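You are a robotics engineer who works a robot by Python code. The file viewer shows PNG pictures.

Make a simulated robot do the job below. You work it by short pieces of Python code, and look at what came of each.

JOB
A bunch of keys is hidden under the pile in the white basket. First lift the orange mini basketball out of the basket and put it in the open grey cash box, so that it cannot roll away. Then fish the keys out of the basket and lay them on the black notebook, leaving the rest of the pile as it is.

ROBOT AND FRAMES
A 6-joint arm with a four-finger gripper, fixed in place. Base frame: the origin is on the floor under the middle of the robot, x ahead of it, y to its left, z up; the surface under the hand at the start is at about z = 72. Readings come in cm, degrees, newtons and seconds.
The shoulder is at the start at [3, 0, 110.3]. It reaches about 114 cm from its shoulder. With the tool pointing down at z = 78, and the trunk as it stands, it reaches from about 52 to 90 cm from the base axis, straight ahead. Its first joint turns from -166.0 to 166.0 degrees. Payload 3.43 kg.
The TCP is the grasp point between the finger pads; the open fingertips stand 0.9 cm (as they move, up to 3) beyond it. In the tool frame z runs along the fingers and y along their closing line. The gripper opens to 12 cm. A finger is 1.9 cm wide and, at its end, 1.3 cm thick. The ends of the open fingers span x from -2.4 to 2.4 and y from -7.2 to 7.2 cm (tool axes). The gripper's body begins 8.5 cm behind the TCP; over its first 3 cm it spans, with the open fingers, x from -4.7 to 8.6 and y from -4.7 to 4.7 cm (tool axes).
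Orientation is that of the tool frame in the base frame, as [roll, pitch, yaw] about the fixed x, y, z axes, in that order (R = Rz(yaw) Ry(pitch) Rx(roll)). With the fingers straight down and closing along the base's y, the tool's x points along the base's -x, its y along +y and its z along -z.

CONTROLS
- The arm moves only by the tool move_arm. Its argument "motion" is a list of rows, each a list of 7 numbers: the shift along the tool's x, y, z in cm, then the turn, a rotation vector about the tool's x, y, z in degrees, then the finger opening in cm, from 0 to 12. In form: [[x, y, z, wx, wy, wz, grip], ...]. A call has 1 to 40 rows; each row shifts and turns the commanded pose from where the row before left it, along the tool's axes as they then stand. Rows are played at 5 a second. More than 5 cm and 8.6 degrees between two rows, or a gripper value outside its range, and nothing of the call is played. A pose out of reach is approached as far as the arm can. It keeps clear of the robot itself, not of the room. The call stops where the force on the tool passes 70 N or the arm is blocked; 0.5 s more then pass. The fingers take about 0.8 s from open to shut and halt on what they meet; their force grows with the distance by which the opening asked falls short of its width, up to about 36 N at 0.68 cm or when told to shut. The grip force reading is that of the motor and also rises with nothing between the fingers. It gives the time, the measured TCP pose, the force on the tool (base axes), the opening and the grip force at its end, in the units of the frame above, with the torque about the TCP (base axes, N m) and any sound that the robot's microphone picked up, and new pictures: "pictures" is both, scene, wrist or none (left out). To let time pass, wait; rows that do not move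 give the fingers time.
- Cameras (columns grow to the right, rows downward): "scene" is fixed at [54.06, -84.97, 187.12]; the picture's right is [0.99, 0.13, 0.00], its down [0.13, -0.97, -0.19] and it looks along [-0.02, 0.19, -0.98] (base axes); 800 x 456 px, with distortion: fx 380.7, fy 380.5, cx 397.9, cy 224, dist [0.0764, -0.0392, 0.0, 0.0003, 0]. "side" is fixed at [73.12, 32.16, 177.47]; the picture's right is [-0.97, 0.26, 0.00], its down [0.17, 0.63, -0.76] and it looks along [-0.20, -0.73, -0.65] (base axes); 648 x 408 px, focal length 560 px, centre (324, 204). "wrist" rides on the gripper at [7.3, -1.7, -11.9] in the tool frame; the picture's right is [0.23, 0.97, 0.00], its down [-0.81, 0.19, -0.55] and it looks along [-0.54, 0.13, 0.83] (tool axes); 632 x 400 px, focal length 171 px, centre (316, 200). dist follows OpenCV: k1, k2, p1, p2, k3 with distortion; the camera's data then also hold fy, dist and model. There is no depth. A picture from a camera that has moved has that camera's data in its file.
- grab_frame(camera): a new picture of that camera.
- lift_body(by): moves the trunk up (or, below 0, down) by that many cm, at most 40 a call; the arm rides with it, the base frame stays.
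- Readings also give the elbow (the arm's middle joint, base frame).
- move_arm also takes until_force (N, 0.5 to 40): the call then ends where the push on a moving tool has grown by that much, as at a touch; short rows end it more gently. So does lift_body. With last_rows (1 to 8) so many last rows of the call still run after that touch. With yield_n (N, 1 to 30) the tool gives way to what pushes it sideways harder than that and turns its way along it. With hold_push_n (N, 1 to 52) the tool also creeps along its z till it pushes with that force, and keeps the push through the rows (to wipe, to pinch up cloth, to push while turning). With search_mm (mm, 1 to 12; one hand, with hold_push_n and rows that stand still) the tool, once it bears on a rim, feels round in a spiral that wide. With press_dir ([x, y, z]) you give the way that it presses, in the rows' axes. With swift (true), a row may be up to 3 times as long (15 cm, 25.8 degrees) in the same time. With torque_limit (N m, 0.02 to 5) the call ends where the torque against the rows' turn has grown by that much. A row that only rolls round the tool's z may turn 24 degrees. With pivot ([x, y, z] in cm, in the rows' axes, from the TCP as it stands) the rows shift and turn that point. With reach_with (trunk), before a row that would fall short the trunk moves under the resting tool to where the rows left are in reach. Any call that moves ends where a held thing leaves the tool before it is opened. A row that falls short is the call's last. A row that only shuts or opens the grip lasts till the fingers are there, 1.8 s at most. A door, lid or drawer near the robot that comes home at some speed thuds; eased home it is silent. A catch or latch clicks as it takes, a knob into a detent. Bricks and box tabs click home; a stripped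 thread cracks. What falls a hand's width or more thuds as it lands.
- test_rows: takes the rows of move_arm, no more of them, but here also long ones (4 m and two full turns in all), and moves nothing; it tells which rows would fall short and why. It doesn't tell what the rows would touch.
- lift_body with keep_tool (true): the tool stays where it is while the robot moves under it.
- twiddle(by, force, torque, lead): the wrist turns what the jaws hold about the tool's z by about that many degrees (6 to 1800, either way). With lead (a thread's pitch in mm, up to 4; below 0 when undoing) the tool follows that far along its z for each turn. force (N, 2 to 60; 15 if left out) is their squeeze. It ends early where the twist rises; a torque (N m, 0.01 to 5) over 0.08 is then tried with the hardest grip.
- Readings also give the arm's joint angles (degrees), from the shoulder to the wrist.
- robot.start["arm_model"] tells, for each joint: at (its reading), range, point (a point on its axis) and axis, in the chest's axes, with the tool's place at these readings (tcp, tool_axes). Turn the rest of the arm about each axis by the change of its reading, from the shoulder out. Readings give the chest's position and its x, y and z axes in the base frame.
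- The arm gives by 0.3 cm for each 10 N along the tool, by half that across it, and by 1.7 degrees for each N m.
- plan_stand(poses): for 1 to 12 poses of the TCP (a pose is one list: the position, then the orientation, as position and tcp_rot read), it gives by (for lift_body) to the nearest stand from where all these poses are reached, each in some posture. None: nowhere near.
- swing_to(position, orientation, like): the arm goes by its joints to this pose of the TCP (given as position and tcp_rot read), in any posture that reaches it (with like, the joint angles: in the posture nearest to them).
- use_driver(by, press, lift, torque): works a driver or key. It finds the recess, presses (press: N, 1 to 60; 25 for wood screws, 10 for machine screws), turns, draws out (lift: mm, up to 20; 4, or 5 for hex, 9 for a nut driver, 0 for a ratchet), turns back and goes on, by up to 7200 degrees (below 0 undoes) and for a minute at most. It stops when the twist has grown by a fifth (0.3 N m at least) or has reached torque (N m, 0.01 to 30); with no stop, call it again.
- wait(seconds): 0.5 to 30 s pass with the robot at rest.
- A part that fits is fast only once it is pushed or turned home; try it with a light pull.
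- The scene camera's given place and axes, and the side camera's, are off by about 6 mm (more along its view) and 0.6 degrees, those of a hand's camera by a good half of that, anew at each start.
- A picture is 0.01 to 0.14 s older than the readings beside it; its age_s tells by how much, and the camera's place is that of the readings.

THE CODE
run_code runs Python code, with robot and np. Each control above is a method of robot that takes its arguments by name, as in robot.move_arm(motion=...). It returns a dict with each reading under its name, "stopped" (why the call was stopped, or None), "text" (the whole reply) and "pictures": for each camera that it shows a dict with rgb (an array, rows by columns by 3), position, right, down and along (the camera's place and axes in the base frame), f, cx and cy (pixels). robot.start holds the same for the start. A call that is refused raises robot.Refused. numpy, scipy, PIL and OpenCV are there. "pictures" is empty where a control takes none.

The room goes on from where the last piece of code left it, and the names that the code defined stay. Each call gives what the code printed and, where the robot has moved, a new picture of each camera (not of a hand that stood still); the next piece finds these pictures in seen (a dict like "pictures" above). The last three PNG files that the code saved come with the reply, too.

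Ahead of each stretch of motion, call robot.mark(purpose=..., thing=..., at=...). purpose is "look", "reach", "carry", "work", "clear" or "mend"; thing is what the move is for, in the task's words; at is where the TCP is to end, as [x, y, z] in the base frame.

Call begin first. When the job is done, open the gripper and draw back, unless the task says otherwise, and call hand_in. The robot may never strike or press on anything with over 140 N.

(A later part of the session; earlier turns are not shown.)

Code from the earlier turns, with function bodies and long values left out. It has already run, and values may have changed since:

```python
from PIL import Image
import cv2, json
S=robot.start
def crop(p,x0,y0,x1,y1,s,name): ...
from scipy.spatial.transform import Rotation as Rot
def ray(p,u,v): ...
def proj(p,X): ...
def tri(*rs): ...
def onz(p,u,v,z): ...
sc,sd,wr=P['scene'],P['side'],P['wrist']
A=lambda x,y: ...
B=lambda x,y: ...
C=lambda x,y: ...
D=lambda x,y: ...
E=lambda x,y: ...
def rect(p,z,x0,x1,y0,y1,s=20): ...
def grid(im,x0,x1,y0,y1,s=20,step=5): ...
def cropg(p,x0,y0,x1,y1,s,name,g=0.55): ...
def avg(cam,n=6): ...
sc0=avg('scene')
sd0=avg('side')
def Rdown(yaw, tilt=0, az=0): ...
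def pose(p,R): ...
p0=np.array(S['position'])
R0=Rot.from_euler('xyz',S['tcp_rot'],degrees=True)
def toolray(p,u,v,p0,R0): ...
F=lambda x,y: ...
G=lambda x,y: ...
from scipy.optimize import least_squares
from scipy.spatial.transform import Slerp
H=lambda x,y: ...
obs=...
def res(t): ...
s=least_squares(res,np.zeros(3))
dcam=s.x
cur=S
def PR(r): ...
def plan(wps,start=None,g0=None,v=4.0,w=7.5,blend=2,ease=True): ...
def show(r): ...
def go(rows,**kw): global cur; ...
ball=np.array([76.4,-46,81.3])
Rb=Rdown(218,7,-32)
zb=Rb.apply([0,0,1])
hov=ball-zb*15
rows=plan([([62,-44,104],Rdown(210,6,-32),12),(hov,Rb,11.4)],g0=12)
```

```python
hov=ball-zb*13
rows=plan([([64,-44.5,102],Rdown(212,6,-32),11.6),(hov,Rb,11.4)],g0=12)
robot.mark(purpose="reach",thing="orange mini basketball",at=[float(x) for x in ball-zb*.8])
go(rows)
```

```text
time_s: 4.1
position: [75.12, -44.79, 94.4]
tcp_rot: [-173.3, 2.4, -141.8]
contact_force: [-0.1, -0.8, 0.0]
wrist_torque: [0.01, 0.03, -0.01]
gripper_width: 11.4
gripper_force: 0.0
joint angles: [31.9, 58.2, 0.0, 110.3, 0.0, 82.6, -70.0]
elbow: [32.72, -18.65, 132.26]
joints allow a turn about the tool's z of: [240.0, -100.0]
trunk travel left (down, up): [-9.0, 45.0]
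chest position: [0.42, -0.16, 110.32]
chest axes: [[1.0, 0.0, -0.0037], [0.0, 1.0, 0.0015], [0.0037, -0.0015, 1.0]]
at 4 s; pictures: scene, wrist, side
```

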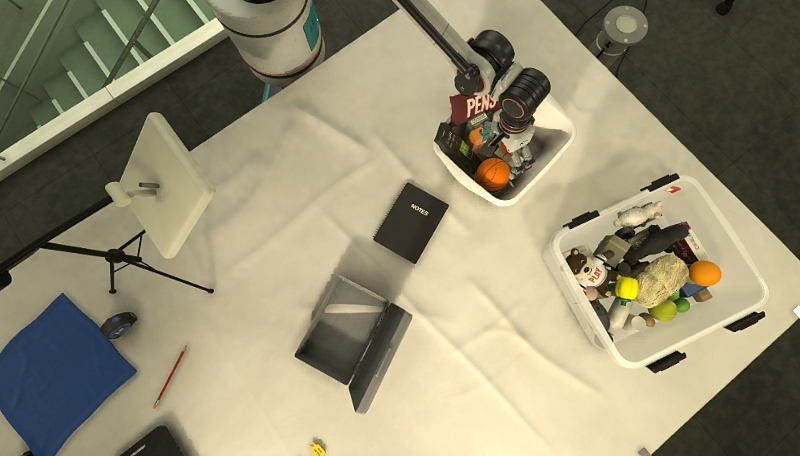

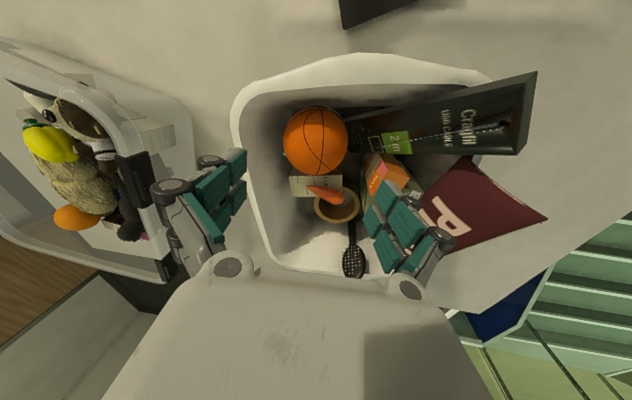

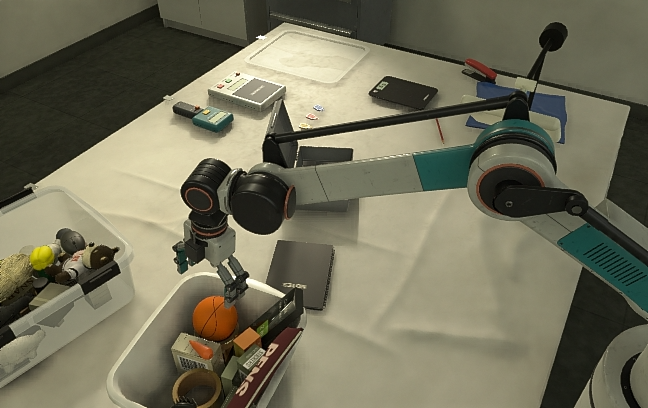

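```python
def wavg(n=5):
    p=avg('wrist',n);pp,R=PR(cur);p['position']=p['position']+R.apply(dcam);return p
w1=wavg()
cropg(w1,225,45,445,245,5,'a.png',.6)
def ballpts(p,box):
    a=np.asarray(p['rgb']).astype(np.float32);x0,y0,x1,y1=box
    a=cv2.resize(a[y0:y1,x0:x1],None,fx=4,fy=4,interpolation=cv2.INTER_CUBIC)
    m=((a[...,0]-a[...,1]>0.3*a[...,0])&(a[...,0]>65)).astype(np.uint8)
    m=cv2.morphologyEx(m,cv2.MORPH_CLOSE,np.ones((9,9),np.uint8))
    c=max(cv2.findContours(m,cv2.RETR_EXTERNAL,cv2.CHAIN_APPROX_NONE)[0],key=cv2.contourArea)[:,0][::6]
    return (c+.5)/4-.5+[x0,y0]
def cone(p,pts):
    Dd=np.array([ray(p,*q)[1] for q in pts])
    f=lambda n:Dd@n-1
    n=np.linalg.lstsq(Dd,np.ones(len(Dd)),rcond=None)[0]
    def g(x):
        a=x[:3]/np.linalg.norm(x[:3]);return np.r_[np.arccos(Dd@a)-x[3],np.linalg.norm(x[:3])-1]*p['f']
    s=least_squares(g,np.r_[n/np.linalg.norm(n),np.arccos(1/np.linalg.norm(n))],loss='soft_l1',f_scale=.3)
    return s.x[:3]/np.linalg.norm(s.x[:3]),s.x[3]
cs=[(p,*cone(p,ballpts(p,b))) for p,b in[(w1,(275,98,355,181)),(sc0,(470,154,515,196)),(sd0,(188,290,242,343))]]
rs=[(p['position'],d) for p,d,a in cs]
X,e=tri(*rs);print(X,e,tri(rs[0],rs[2]),tri(rs[1],rs[2]))
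for p,d,a in cs: print(2*np.linalg.norm(X-p['position'])*np.sin(a))
for dia in(9.0,9.2,9.4,9.6): print(dia,rs[0][0]+rs[0][1]*dia/2/np.sin(cs[0][2]))
```

```text
[ 76.29 -46.    81.4 ] [0.22, 0.41, 0.19] (array([ 76.08, -45.99,  81.38]), [0.02, 0.02]) (array([ 76.39, -46.01,  81.46]), [0.3, 0.3])
9.280829604068721
9.577417021019379
9.4139930183148
9.0 [ 75.8547264  -46.08622801  82.10001389]
9.2 [ 76.00997701 -46.00727202  81.55891487]
9.4 [ 76.16522762 -45.92831602  81.01781586]
9.6 [ 76.32047823 -45.84936002  80.47671684]
at 4 s; pictures: a.png
```

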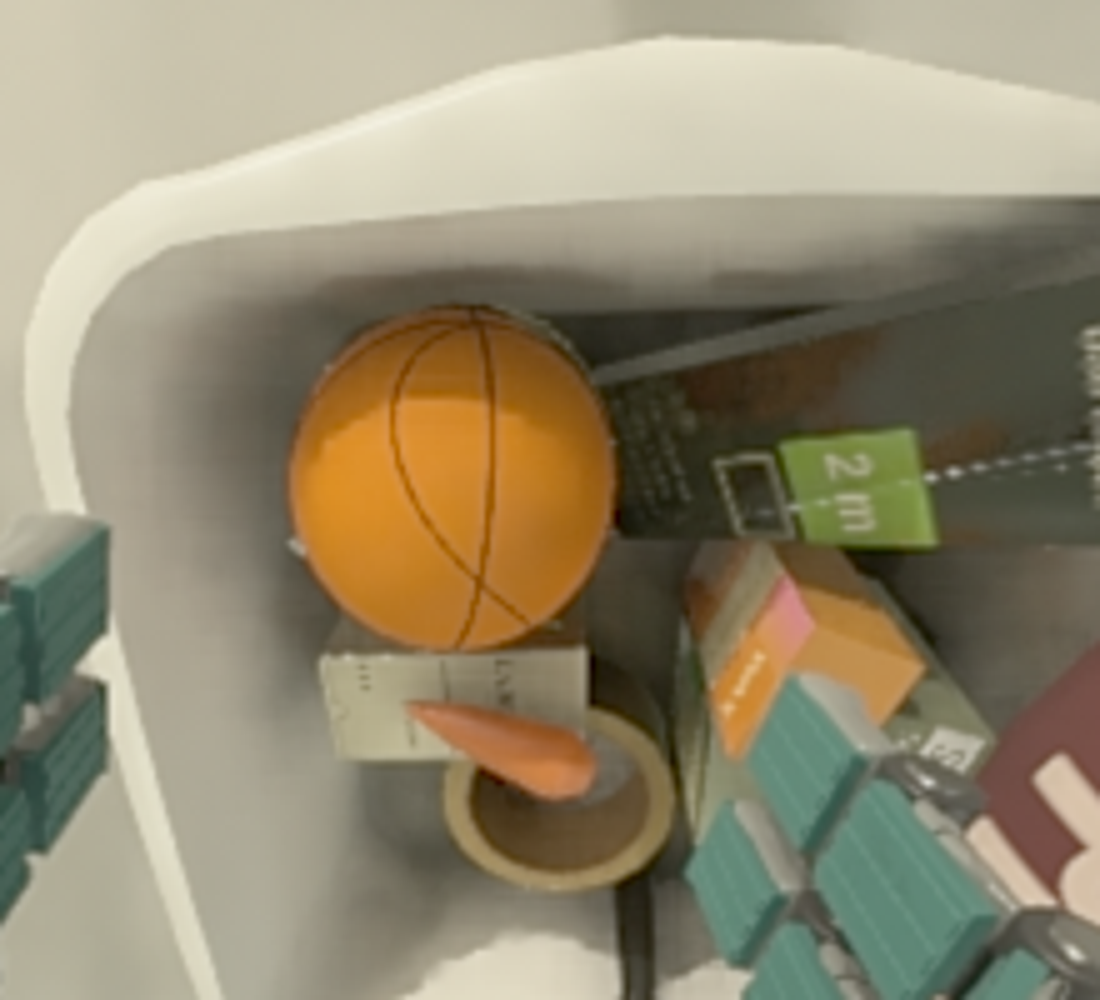

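```python
W=lambda x,y:(225+x/5-.5,45+y/5-.5)
ball=np.array([76.1,-46.0,81.35]);gp=ball-zb*0.8
for n,rs in [('shiny',[ray(w1,*W(291,542)),ray(sc,*F(918,840))]),
 ('orange',[ray(w1,*W(787,578)),ray(sd,*G(795,520))]),('orange b',[ray(w1,*W(815,630)),ray(sd,*G(795,520))]),('orange2',[ray(w1,*W(735,755)),ray(sd,*G(635,655))]),
 ('beige',[ray(w1,*W(586,648)),ray(sd,*G(502,685))]),('beige2',[ray(w1,*W(321,657)),ray(sd,*G(115,578))]),
 ('green',[ray(w1,*W(780,440)),ray(sd,*G(865,540))]),('green2',[ray(w1,*W(915,428)),ray(sd,*G(978,450))]),('green3',[ray(w1,*W(938,547)),ray(sd,*G(982,565))]),
 ('carrot tip',[ray(w1,*W(408,708)),ray(sd,*G(195,657))])]:
    X,e=tri(*rs);print(n,X,e,Rb.inv().apply(X-gp).round(1))
for u,v in[(72,400),(85,320),(165,248),(300,228),(450,210),(600,198),(80,480),(120,620)]:
    X=onz(w1,*W(u,v),86);print('rim',X,Rb.inv().apply(X-gp).round(1))
```

```text
shiny [ 83.92 -47.25  75.79] [0.3, 0.3] [-5.1 -5.1  7.2]
orange [ 69.51 -39.47  84.21] [0.04, 0.04] [ 1.   8.8 -3.1]
orange b [ 69.56 -38.44  85.55] [0.05, 0.05] [ 0.3  9.4 -4.5]
orange2 [ 73.05 -36.14  85.41] [0.11, 0.11] [-3.9  9.1 -4.2]
beige [ 75.81 -39.47  80.87] [0.09, 0.09] [-3.8  5.4  0.8]
beige2 [ 83.32 -44.32  80.76] [0.06, 0.06] [-6.7 -3.   2. ]
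green [ 67.98 -41.49  80.41] [0.09, 0.09] [3.6 8.6 0.6]
green2 [ 65.47 -40.81  83.48] [0.1, 0.1] [ 5.1 10.3 -2.7]
green3 [ 66.07 -37.79  83.66] [0.02, 0.02] [ 2.7 12.3 -3.1]
carrot tip [ 81.78 -41.31  81.49] [0.08, 0.08] [-7.4  0.2  0.9]
rim [ 80.6  -53.77  86.  ] [ 1.1 -9.4 -2.8]
rim [ 78.95 -54.62  86.  ] [ 2.9 -9.  -3. ]
rim [ 76.4  -54.36  86.  ] [ 4.7 -7.3 -3.2]
rim [ 73.83 -52.78  86.  ] [ 5.8 -4.5 -3.6]
rim [ 71.19 -51.08  86.  ] [ 6.8 -1.5 -4. ]
rim [ 68.74 -49.38  86.  ] [ 7.7  1.3 -4.4]
rim [ 81.99 -52.5   86.  ] [-0.8 -9.2 -2.8]
rim [ 84.19 -49.47  86.  ] [-4.4 -8.2 -2.8]
at 4 s; pictures: none, as the robot has not moved
```

```python
rows=plan([(gp-zb*6,Rb,11.0,2.5),(gp,Rb,11.0,1.5)],g0=11.4)
robot.mark(purpose="reach",thing="orange mini basketball",at=[float(x) for x in gp])
r=go(rows)
if r['stopped'] is None and np.linalg.norm(r['contact_force'])<4:
    go([[0,0,0,0,0,0,g] for g in(10.2,9.5,8.8,8.8)])
```

```text
time_s: 6.4
position: [75.77, -46.09, 82.04]
tcp_rot: [-173.3, 2.4, -141.7]
contact_force: [0.1, -0.5, 0.2]
wrist_torque: [0.01, 0.03, 0.01]
gripper_width: 11.1
gripper_force: 0.1
joint angles: [32.4, 69.5, 0.0, 118.5, 0.1, 82.7, -70.5]
elbow: [35.73, -21.02, 125.05]
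joints allow a turn about the tool's z of: [240.0, -100.0]
trunk travel left (down, up): [-9.0, 45.0]
chest position: [0.45, -0.18, 110.32]
chest axes: [[1.0, 0.0, -0.004], [0.0, 1.0, 0.0017], [0.004, -0.0017, 1.0]]
time_s: 7.8
position: [75.79, -46.07, 82.07]
tcp_rot: [-173.8, 2.3, -141.7]
contact_force: [0.1, 0.9, 0.3]
mean force: [-0.02, 0.14, 0.08]
wrist_torque: [0.01, -0.03, 0.0]
gripper_width: 9.3
gripper_force: 21.0
joint angles: [32.4, 69.6, 0.0, 118.2, 0.2, 83.0, -70.5]
elbow: [36.03, -20.88, 124.71]
joints allow a turn about the tool's z of: [240.0, -100.0]
trunk travel left (down, up): [-9.0, 45.0]
chest position: [0.45, -0.18, 110.32]
chest axes: [[1.0, 0.0, -0.0039], [0.0, 1.0, 0.0017], [0.0039, -0.0017, 1.0]]
at 8 s; pictures: scene, wrist, side
```

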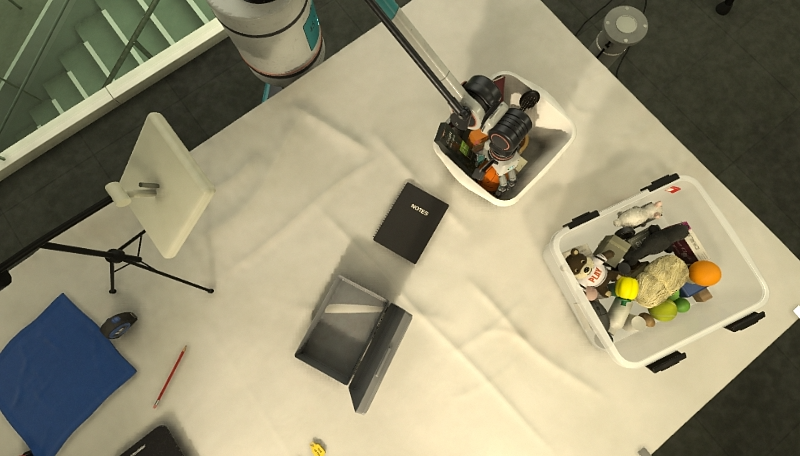

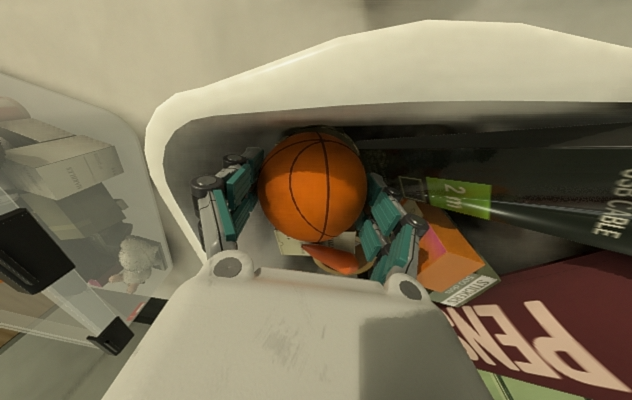

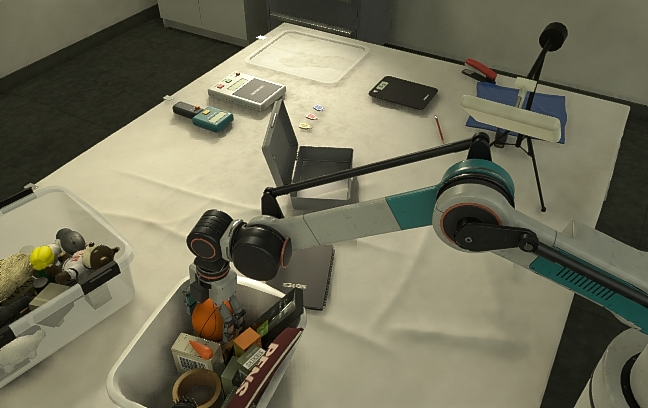

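```python
w2=wavg()
pp,RR=PR(cur)
pts=ballpts(w2,(255,126,372,243));pts=pts[pts[:,1]<238]
d,a=cone(w2,pts)
for dia in (9.3,9.5):
    X=w2['position']+d*dia/2/np.sin(a);print(X,RR.inv().apply(X-pp))
cropg(w2,225,100,445,300,5,'a.png',.55)
w0=dict(wr);w0['position']=wr['position']+R0.apply(dcam)
print(tri(ray(w0,163,122),ray(sd,*D(733,800))),tri(ray(w0,143,176),ray(sd,*D(318,782))),tri(ray(w0,6,49),ray(sd,*D(757,445))))
bc=np.array([40.6,-90.3,77.0])
for t in(31,32,33,34,35):
    Rp=Rdown(118,t,-67);zp=Rp.apply([0,0,1]);tp=bc-zp*.8
    rows=plan([(pp-zb*6,RR,8.8,2.2),(pp-zb*16,RR,8.8),([61,-61,100],Rdown(183,14,-46),8.8),([44,-78,98],Rdown(138,25,-62),8.8),(tp+[-.6,1.5,9],Rp,8.8),(tp+[0,0,-1],Rp,8.8)])
    print(t,len(rows),robot.test_rows(motion=rows)['text'])
```

```text
[ 77.15575304 -45.08481424  79.54787636] [-1.57983549  0.20657443  2.58039276]
[ 77.31718017 -44.95499972  79.23916116] [-1.77441984  0.24260194  2.8951221 ]
(array([ 35.38, -78.58,  77.4 ]), [1.2, 1.2]) (array([ 51.09, -85.89,  77.42]), [0.19, 0.19]) (array([  27.39, -103.13,   77.62]), [0.11, 0.11])
31 26 every row is in reach
32 26 every row is in reach
33 26 every row is in reach
34 26 every row is in reach
35 26 every row is in reach
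at 8 s; pictures: scene, wrist, side, a.png
```

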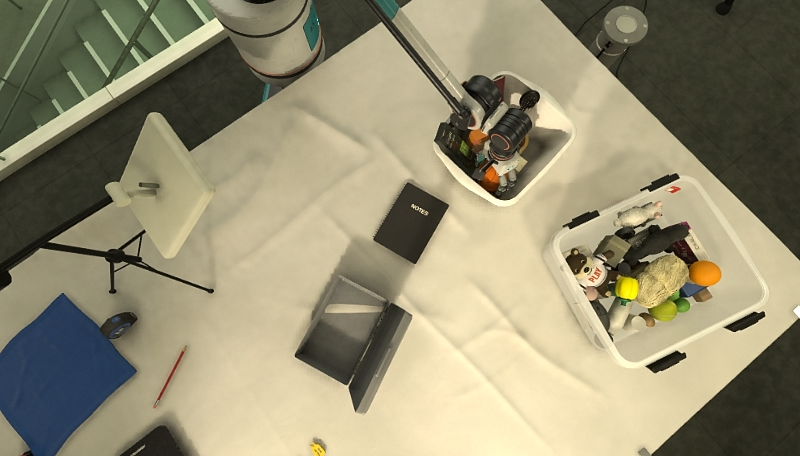

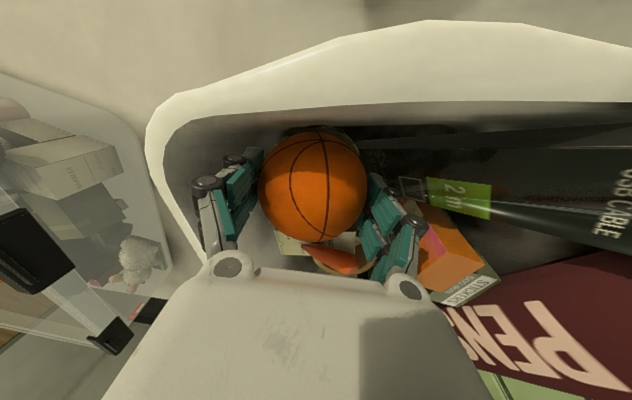

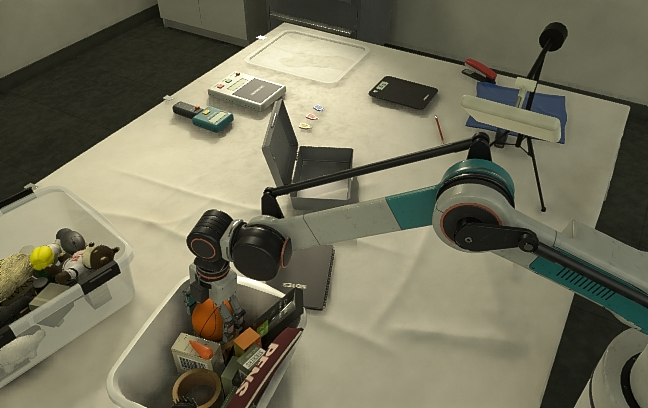

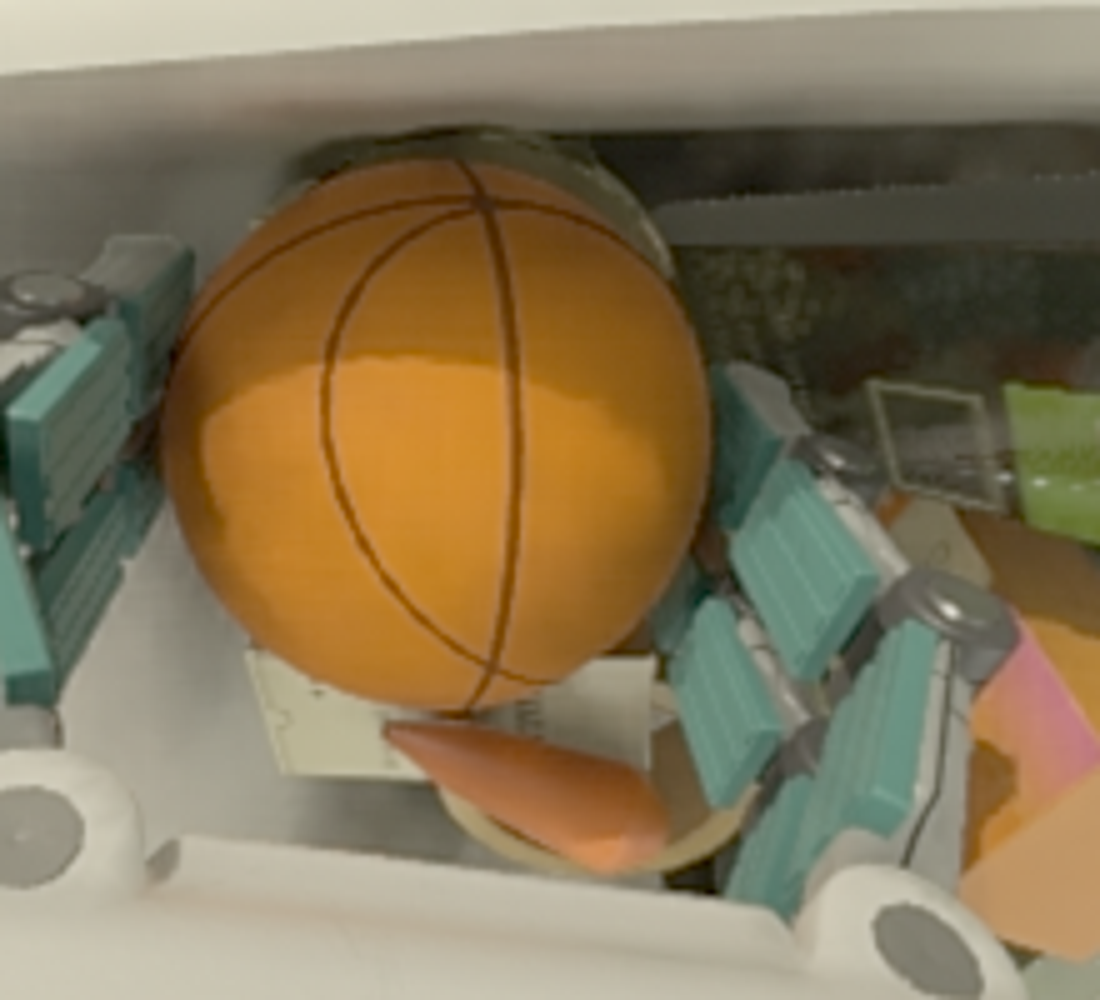

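```python
Rp=Rdown(117,32,-67);zp=Rp.apply([0,0,1]);bc=np.array([40.2,-90.6,77.0]);tp=bc-zp*1.1
rows=plan([(pp-zb*6,RR,8.8,2.2),(pp-zb*16,RR,8.8),([61,-61,100],Rdown(183,14,-46),8.8),([43,-78,97],Rdown(136,26,-62),8.8),(tp+[-.3,.8,9],Rp,8.8)])
robot.mark(purpose="carry",thing="orange mini basketball",at=[float(x) for x in tp])
go(rows)
```

```text
time_s: 12.9
position: [39.6, -89.44, 86.89]
tcp_rot: [-177.8, 32.2, 117.6]
contact_force: [0.0, 1.2, -0.1]
wrist_torque: [-0.03, -0.03, -0.04]
gripper_width: 9.23
gripper_force: 17.6
joint angles: [67.9, 69.1, 0.0, 116.7, 1.0, 57.5, -5.2]
elbow: [17.53, -36.11, 125.23]
joints allow a turn about the tool's z of: [170.0, -160.0]
trunk travel left (down, up): [-9.0, 45.0]
chest position: [0.23, -0.36, 110.22]
chest axes: [[1.0, 0.0, -0.002], [0.0, 1.0, 0.0035], [0.002, -0.0035, 1.0]]
at 13 s; pictures: scene, wrist, side
```

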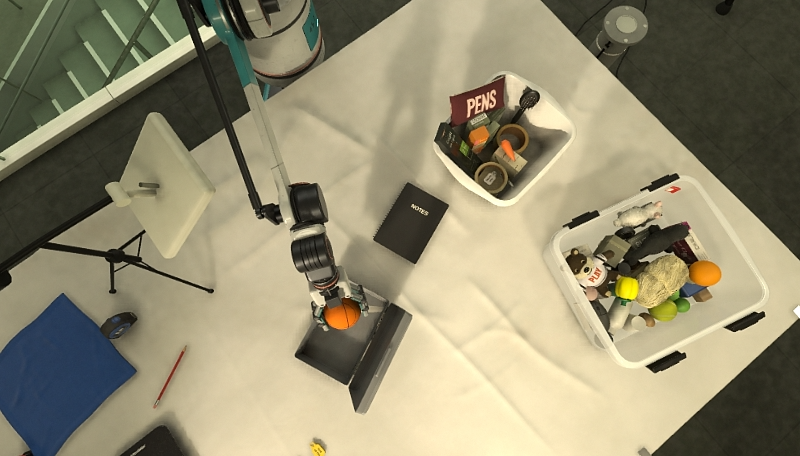

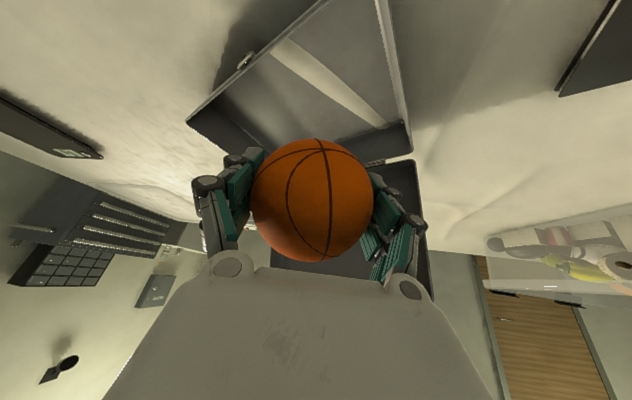

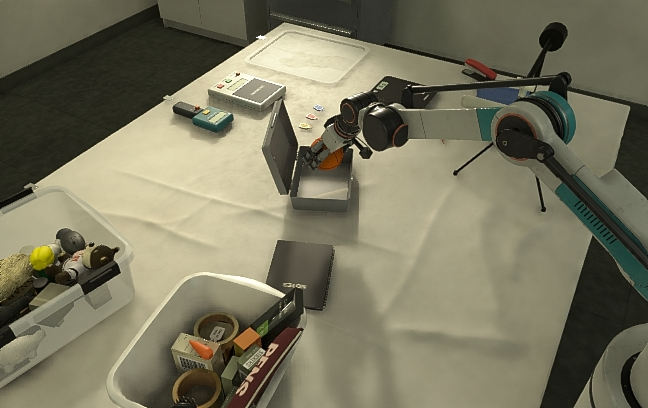

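```python
w3=wavg();sc1=avg('scene',10);sd1=avg('side',10)
pp,RR=PR(cur)
print('near hinge',onz(w3,413,150,77.4),'far front',onz(w3,186,120,77.4),'front edge',onz(w3,322,0,77.4),'near edge',onz(w3,388,5,77.4))
bx0=np.array([35.9,-80.2,72]);ex=np.array([.941,-.339,0]);ey=np.array([-.339,-.941,0])
bc=np.array([40.6,-90.9,77.0]);tp=bc+zp*.6
for n,q in[('tip',(2.4,6.6,1.9)),('kn2',(2.5,7.2,-1.6)),('kn',(2.5,7.3,-4.6)),('body',(4,4.7,-8.5)),('cam',(8.6,3,-10.5))]:
    for sx in(1,-1):
        for sy in (1,-1):
            X=tp+Rp.apply(np.array(q)*[sx,sy,1])-bx0;print(n,sx,sy,np.round([X@ex,X@ey,X[2]],1))
def pair(pa,pb,box,s,name,g=.6):
    ims=[]
    for p in(pa,pb):
        a=(255*(np.asarray(p['rgb'])/255.)**g).astype(np.uint8)
        ims.append(np.asarray(Image.fromarray(a).crop(box).resize(((box[2]-box[0])*s,(box[3]-box[1])*s),Image.BICUBIC)))
    Image.fromarray(np.hstack(ims)).save(name)
pair(sc0,sc1,(428,65,580,210),5,'a.png');pair(sd0,sd1,(160,268,312,408),5,'b.png')
cropg(w3,170,0,450,280,4,'c.png',.7)
print(robot.test_rows(motion=plan([(tp-[0,0,1],Rp,8.8,1.5)]))['text'])
```

```text
near hinge [ 50.14 -85.35  77.4 ] far front [  27.28 -102.42   77.4 ] front edge [ 34.06 -83.15  77.4 ] near edge [ 37.3  -80.68  77.4 ]
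tip 1 1 [12.   3.3  1.4]
tip 1 -1 [ 2.9 12.8  1.9]
tip -1 1 [15.   6.1  3.9]
tip -1 -1 [ 5.9 15.6  4.4]
kn2 1 1 [11.1  1.5  4.3]
kn2 1 -1 [ 1.1 11.8  4.8]
kn2 -1 1 [14.2  4.3  6.9]
kn2 -1 -1 [ 4.3 14.7  7.4]
kn 1 1 [10.1  0.2  6.8]
kn 1 -1 [-0.  10.8  7.3]
kn -1 1 [13.2  3.1  9.4]
kn -1 -1 [ 3.1 13.6 10. ]
body 1 1 [ 6.  -0.3  9.4]
body 1 -1 [-0.6  6.5  9.8]
body -1 1 [11.   4.3 13.6]
body -1 -1 [ 4.5 11.1 14. ]
cam 1 1 [ 1.2 -2.5  8.7]
cam 1 -1 [-3.   1.9  9. ]
cam -1 1 [11.9  7.4 17.8]
cam -1 -1 [ 7.8 11.7 18.1]
would fall short: row 10 (row 10: joint 2 at its end (1 is at the shoulder); short by 0.5 cm and 0.0 degrees; the last pose is in reach with the trunk moved by -5.0 cm; with reach_with the robot looks for a place from which the rows are in reach)
at 13 s; pictures: scene, wrist, side, a.png, b.png, c.png
```

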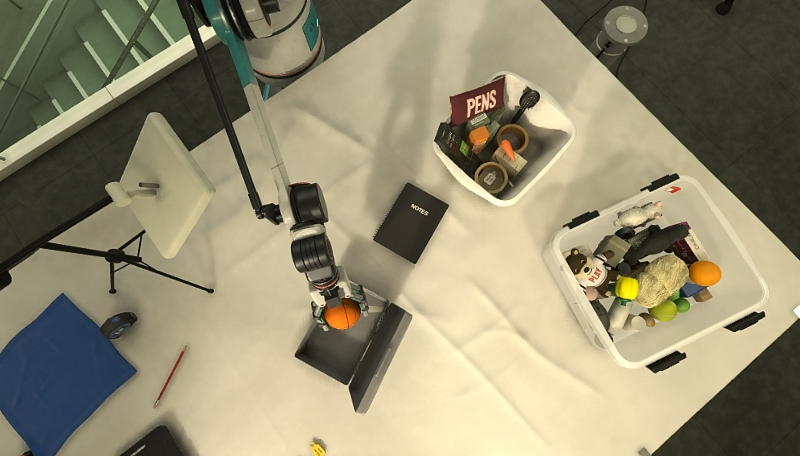

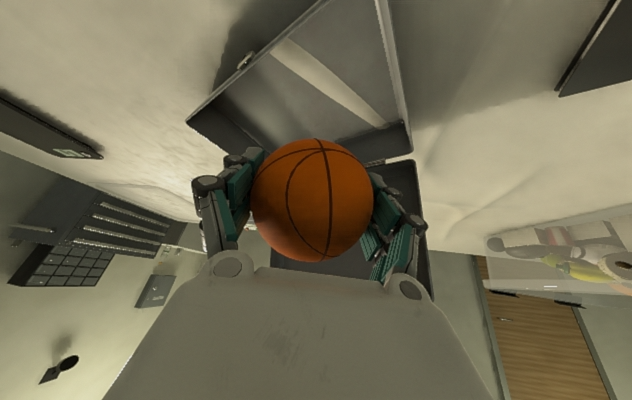

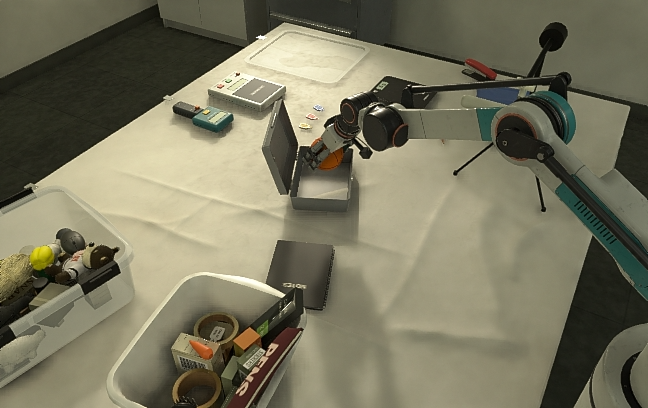

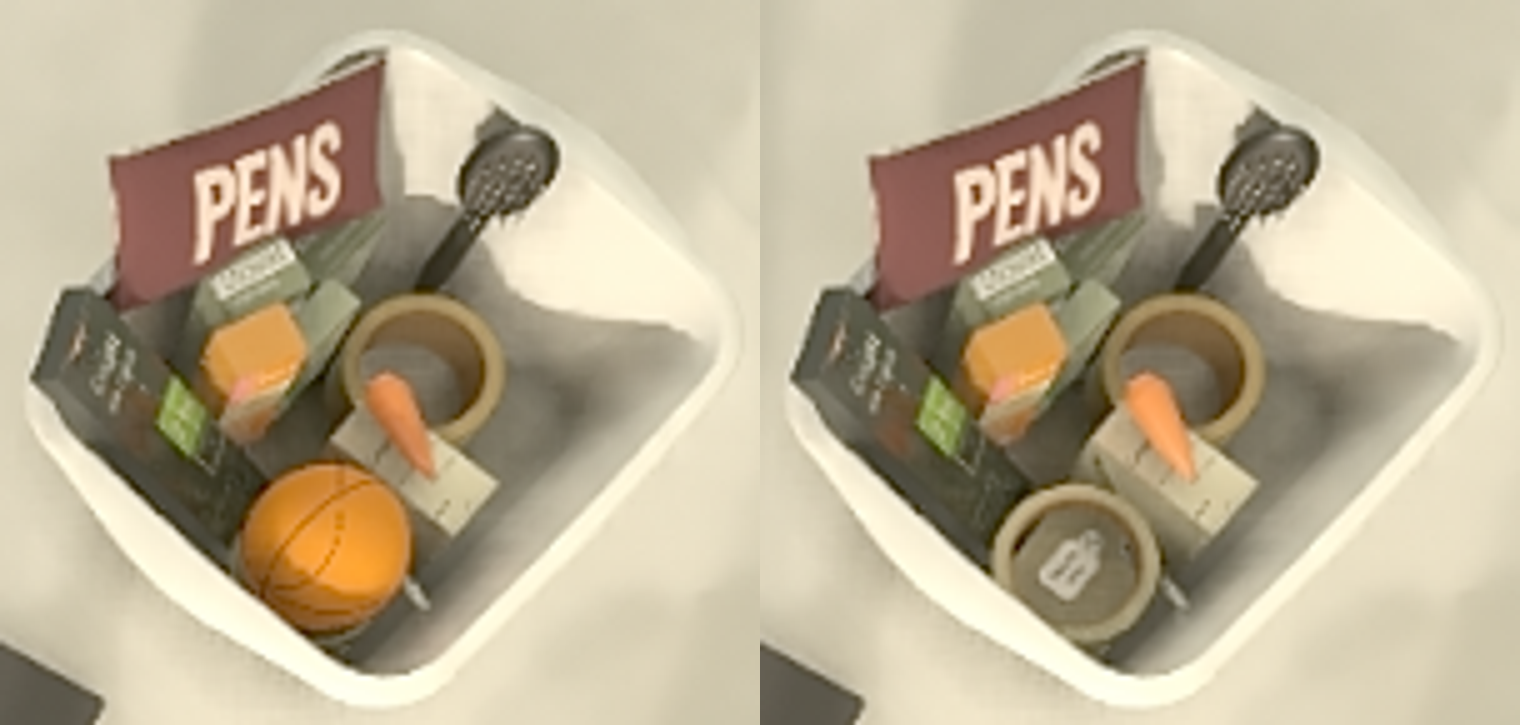

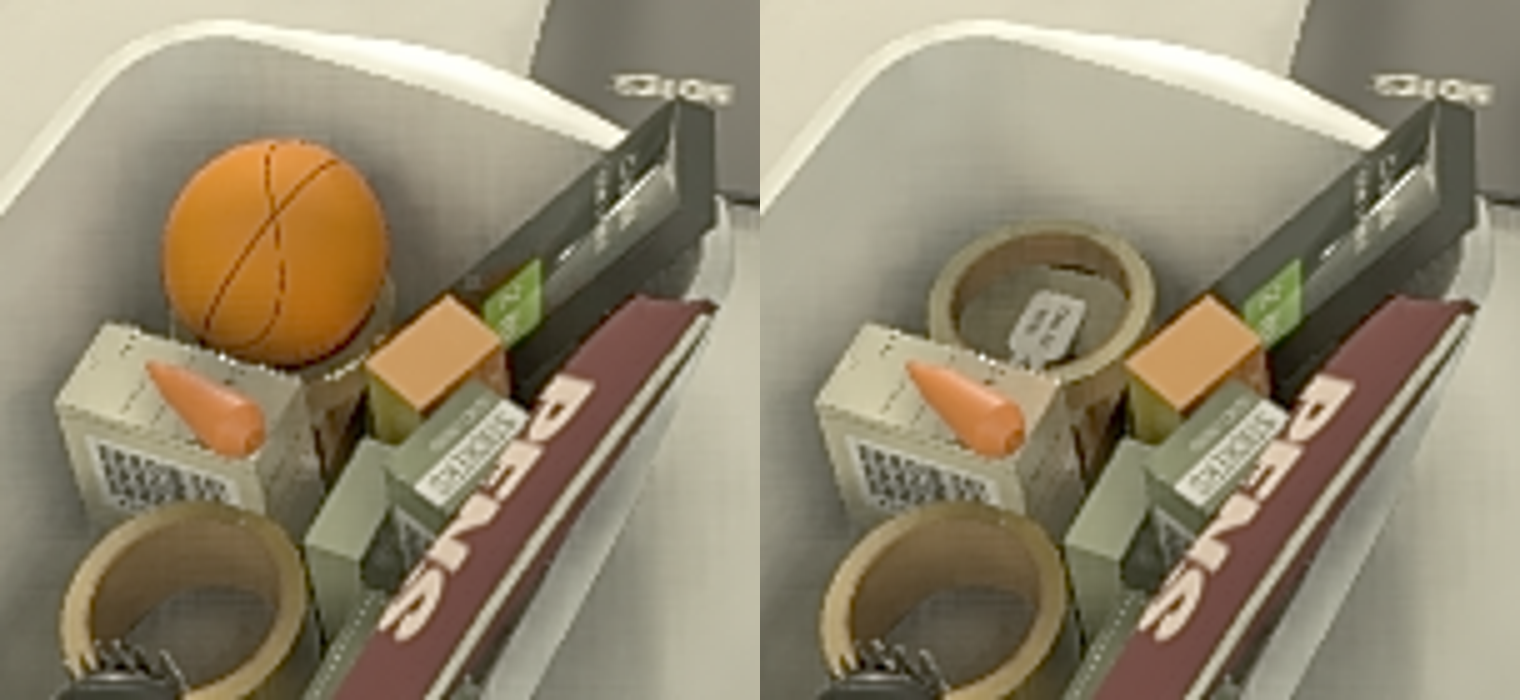

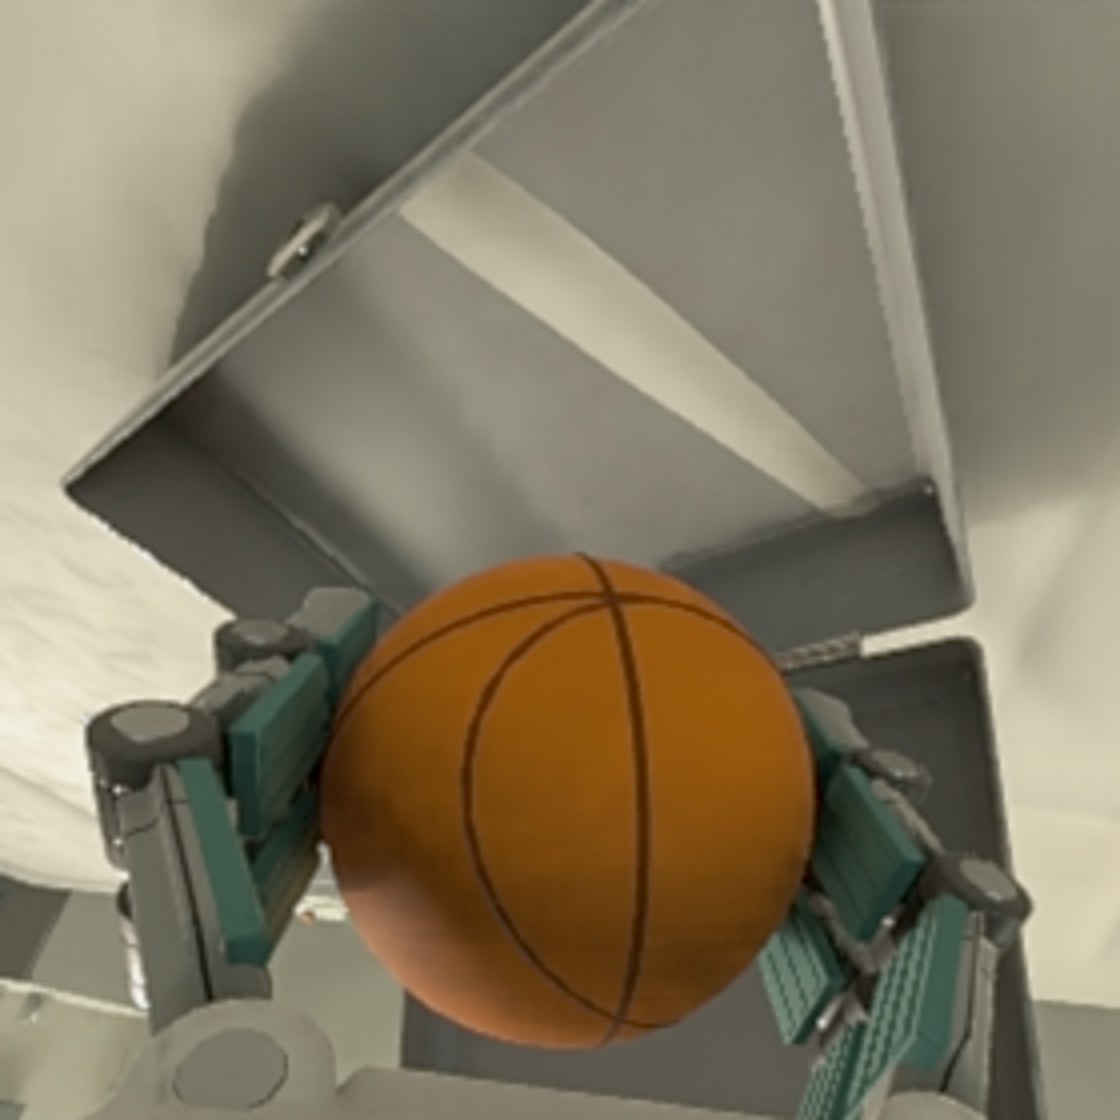

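```python
for b in([40.4,-90.6,77],[40.3,-90.3,77]):
  for t in (31,32,33):
    Rq=Rdown(117,t,-67);tq=np.array(b)+Rq.apply([0,0,.6])
    print(b,t,robot.test_rows(motion=plan([(tq-[0,0,1],Rq,8.8,1.5)]))['text'][:130])
```

```text
[40.4, -90.6, 77] 31 would fall short: row 10 (row 10: joint 2 at its end (1 is at the shoulder); short by 0.4 cm and 0.0 degrees; the last pose is in 
[40.4, -90.6, 77] 32 every row is in reach
[40.4, -90.6, 77] 33 every row is in reach
[40.3, -90.3, 77] 31 every row is in reach
[40.3, -90.3, 77] 32 every row is in reach
[40.3, -90.3, 77] 33 every row is in reach
at 13 s; pictures: scene, wrist, side
```

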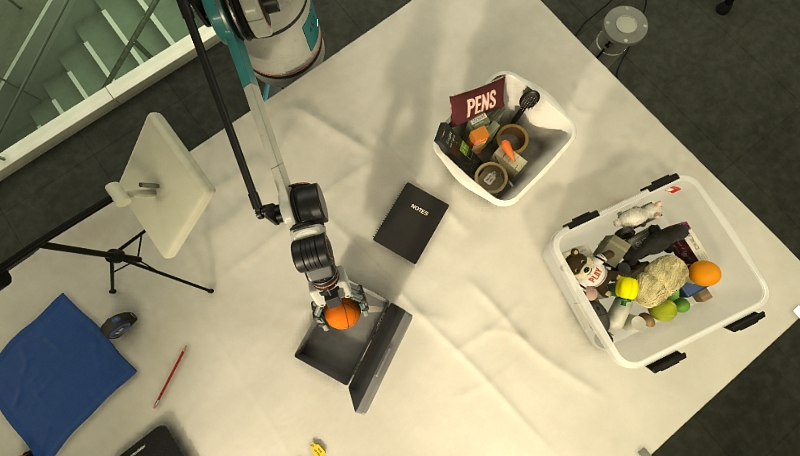

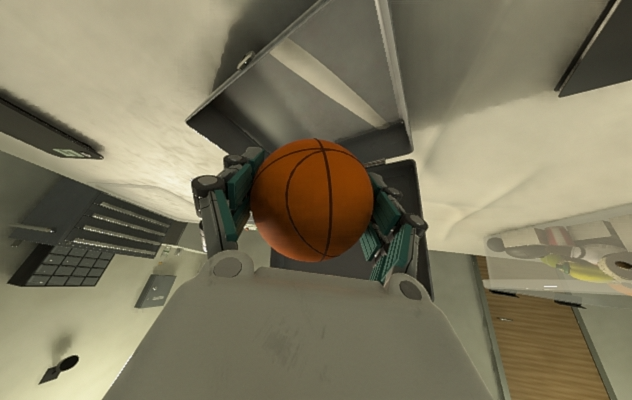

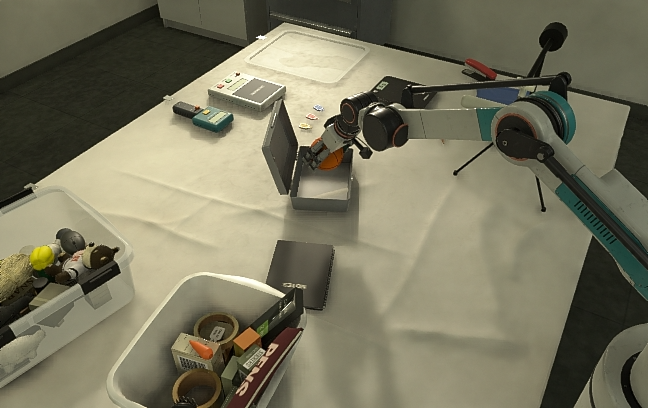

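```python
bc=np.array([40.3,-90.5,77.0]);tp=bc+zp*.6
robot.mark(purpose="carry",thing="orange mini basketball",at=[float(x) for x in tp])
r=go(plan([(tp+[0,0,2.2],Rp,8.8,2.0)]))
if r['stopped'] is None and np.linalg.norm(r['contact_force'])<4:
    go(plan([(tp-[0,0,1],Rp,8.8,.3)],blend=0),until_force=3)
```

```text
time_s: 14.7
position: [40.42, -90.51, 78.69]
tcp_rot: [-177.1, 31.9, 117.6]
contact_force: [0.7, 0.1, -0.8]
wrist_torque: [-0.02, -0.02, 0.0]
gripper_width: 9.23
gripper_force: 17.4
joint angles: [67.5, 79.3, 0.0, 118.3, -0.1, 57.7, -4.2]
elbow: [18.68, -37.84, 117.92]
joints allow a turn about the tool's z of: [170.0, -160.0]
trunk travel left (down, up): [-9.0, 45.0]
chest position: [0.24, -0.37, 110.22]
chest axes: [[1.0, 0.0, -0.0021], [0.0, 1.0, 0.0036], [0.0021, -0.0036, 1.0]]
time_s: 17.1
position: [40.39, -90.79, 76.65]
tcp_rot: [-177.7, 32.0, 117.9]
contact_force: [0.9, -0.1, 1.0]
wrist_torque: [0.01, -0.02, -0.05]
gripper_width: 9.23
gripper_force: 17.9
joint angles: [67.8, 82.3, 0.0, 118.5, 0.8, 57.7, -5.1]
elbow: [18.27, -38.06, 116.06]
joints allow a turn about the tool's z of: [170.0, -160.0]
trunk travel left (down, up): [-9.0, 45.0]
chest position: [0.24, -0.36, 110.22]
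chest axes: [[1.0, 0.0, -0.0021], [0.0, 1.0, 0.0035], [0.0021, -0.0035, 1.0]]
stopped in row 9: the force on the tool changed by as much as was asked; the commanded pose now lies on the row's line, as far along as the tool got
at 17 s; pictures: scene, wrist, side
```

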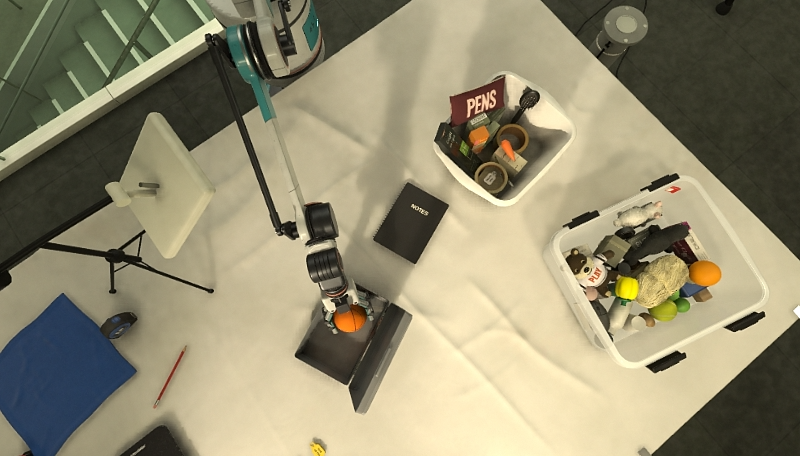

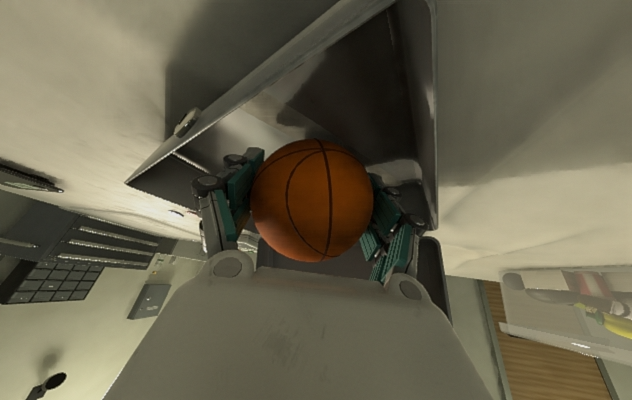

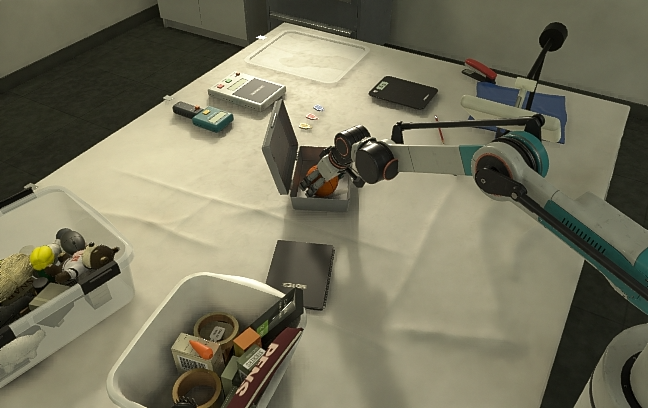

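```python
def cropn(p,x0,y0,x1,y1,s,name,lo=0,hi=200,g=.75):
    a=np.clip((np.asarray(p['rgb'],float)-lo)/(hi-lo),0,1)**g*255
    Image.fromarray(a.astype(np.uint8)).crop((x0,y0,x1,y1)).resize(((x1-x0)*s,(y1-y0)*s),Image.LANCZOS).save(name)
cropn(sc1,465,148,530,203,16,'a.png')
cropn(sd1,185,303,250,363,16,'b.png')
cropn(sc1,430,70,580,205,8,'c.png',g=.55)
```

```text
at 17 s; pictures: a.png, b.png, c.png
```

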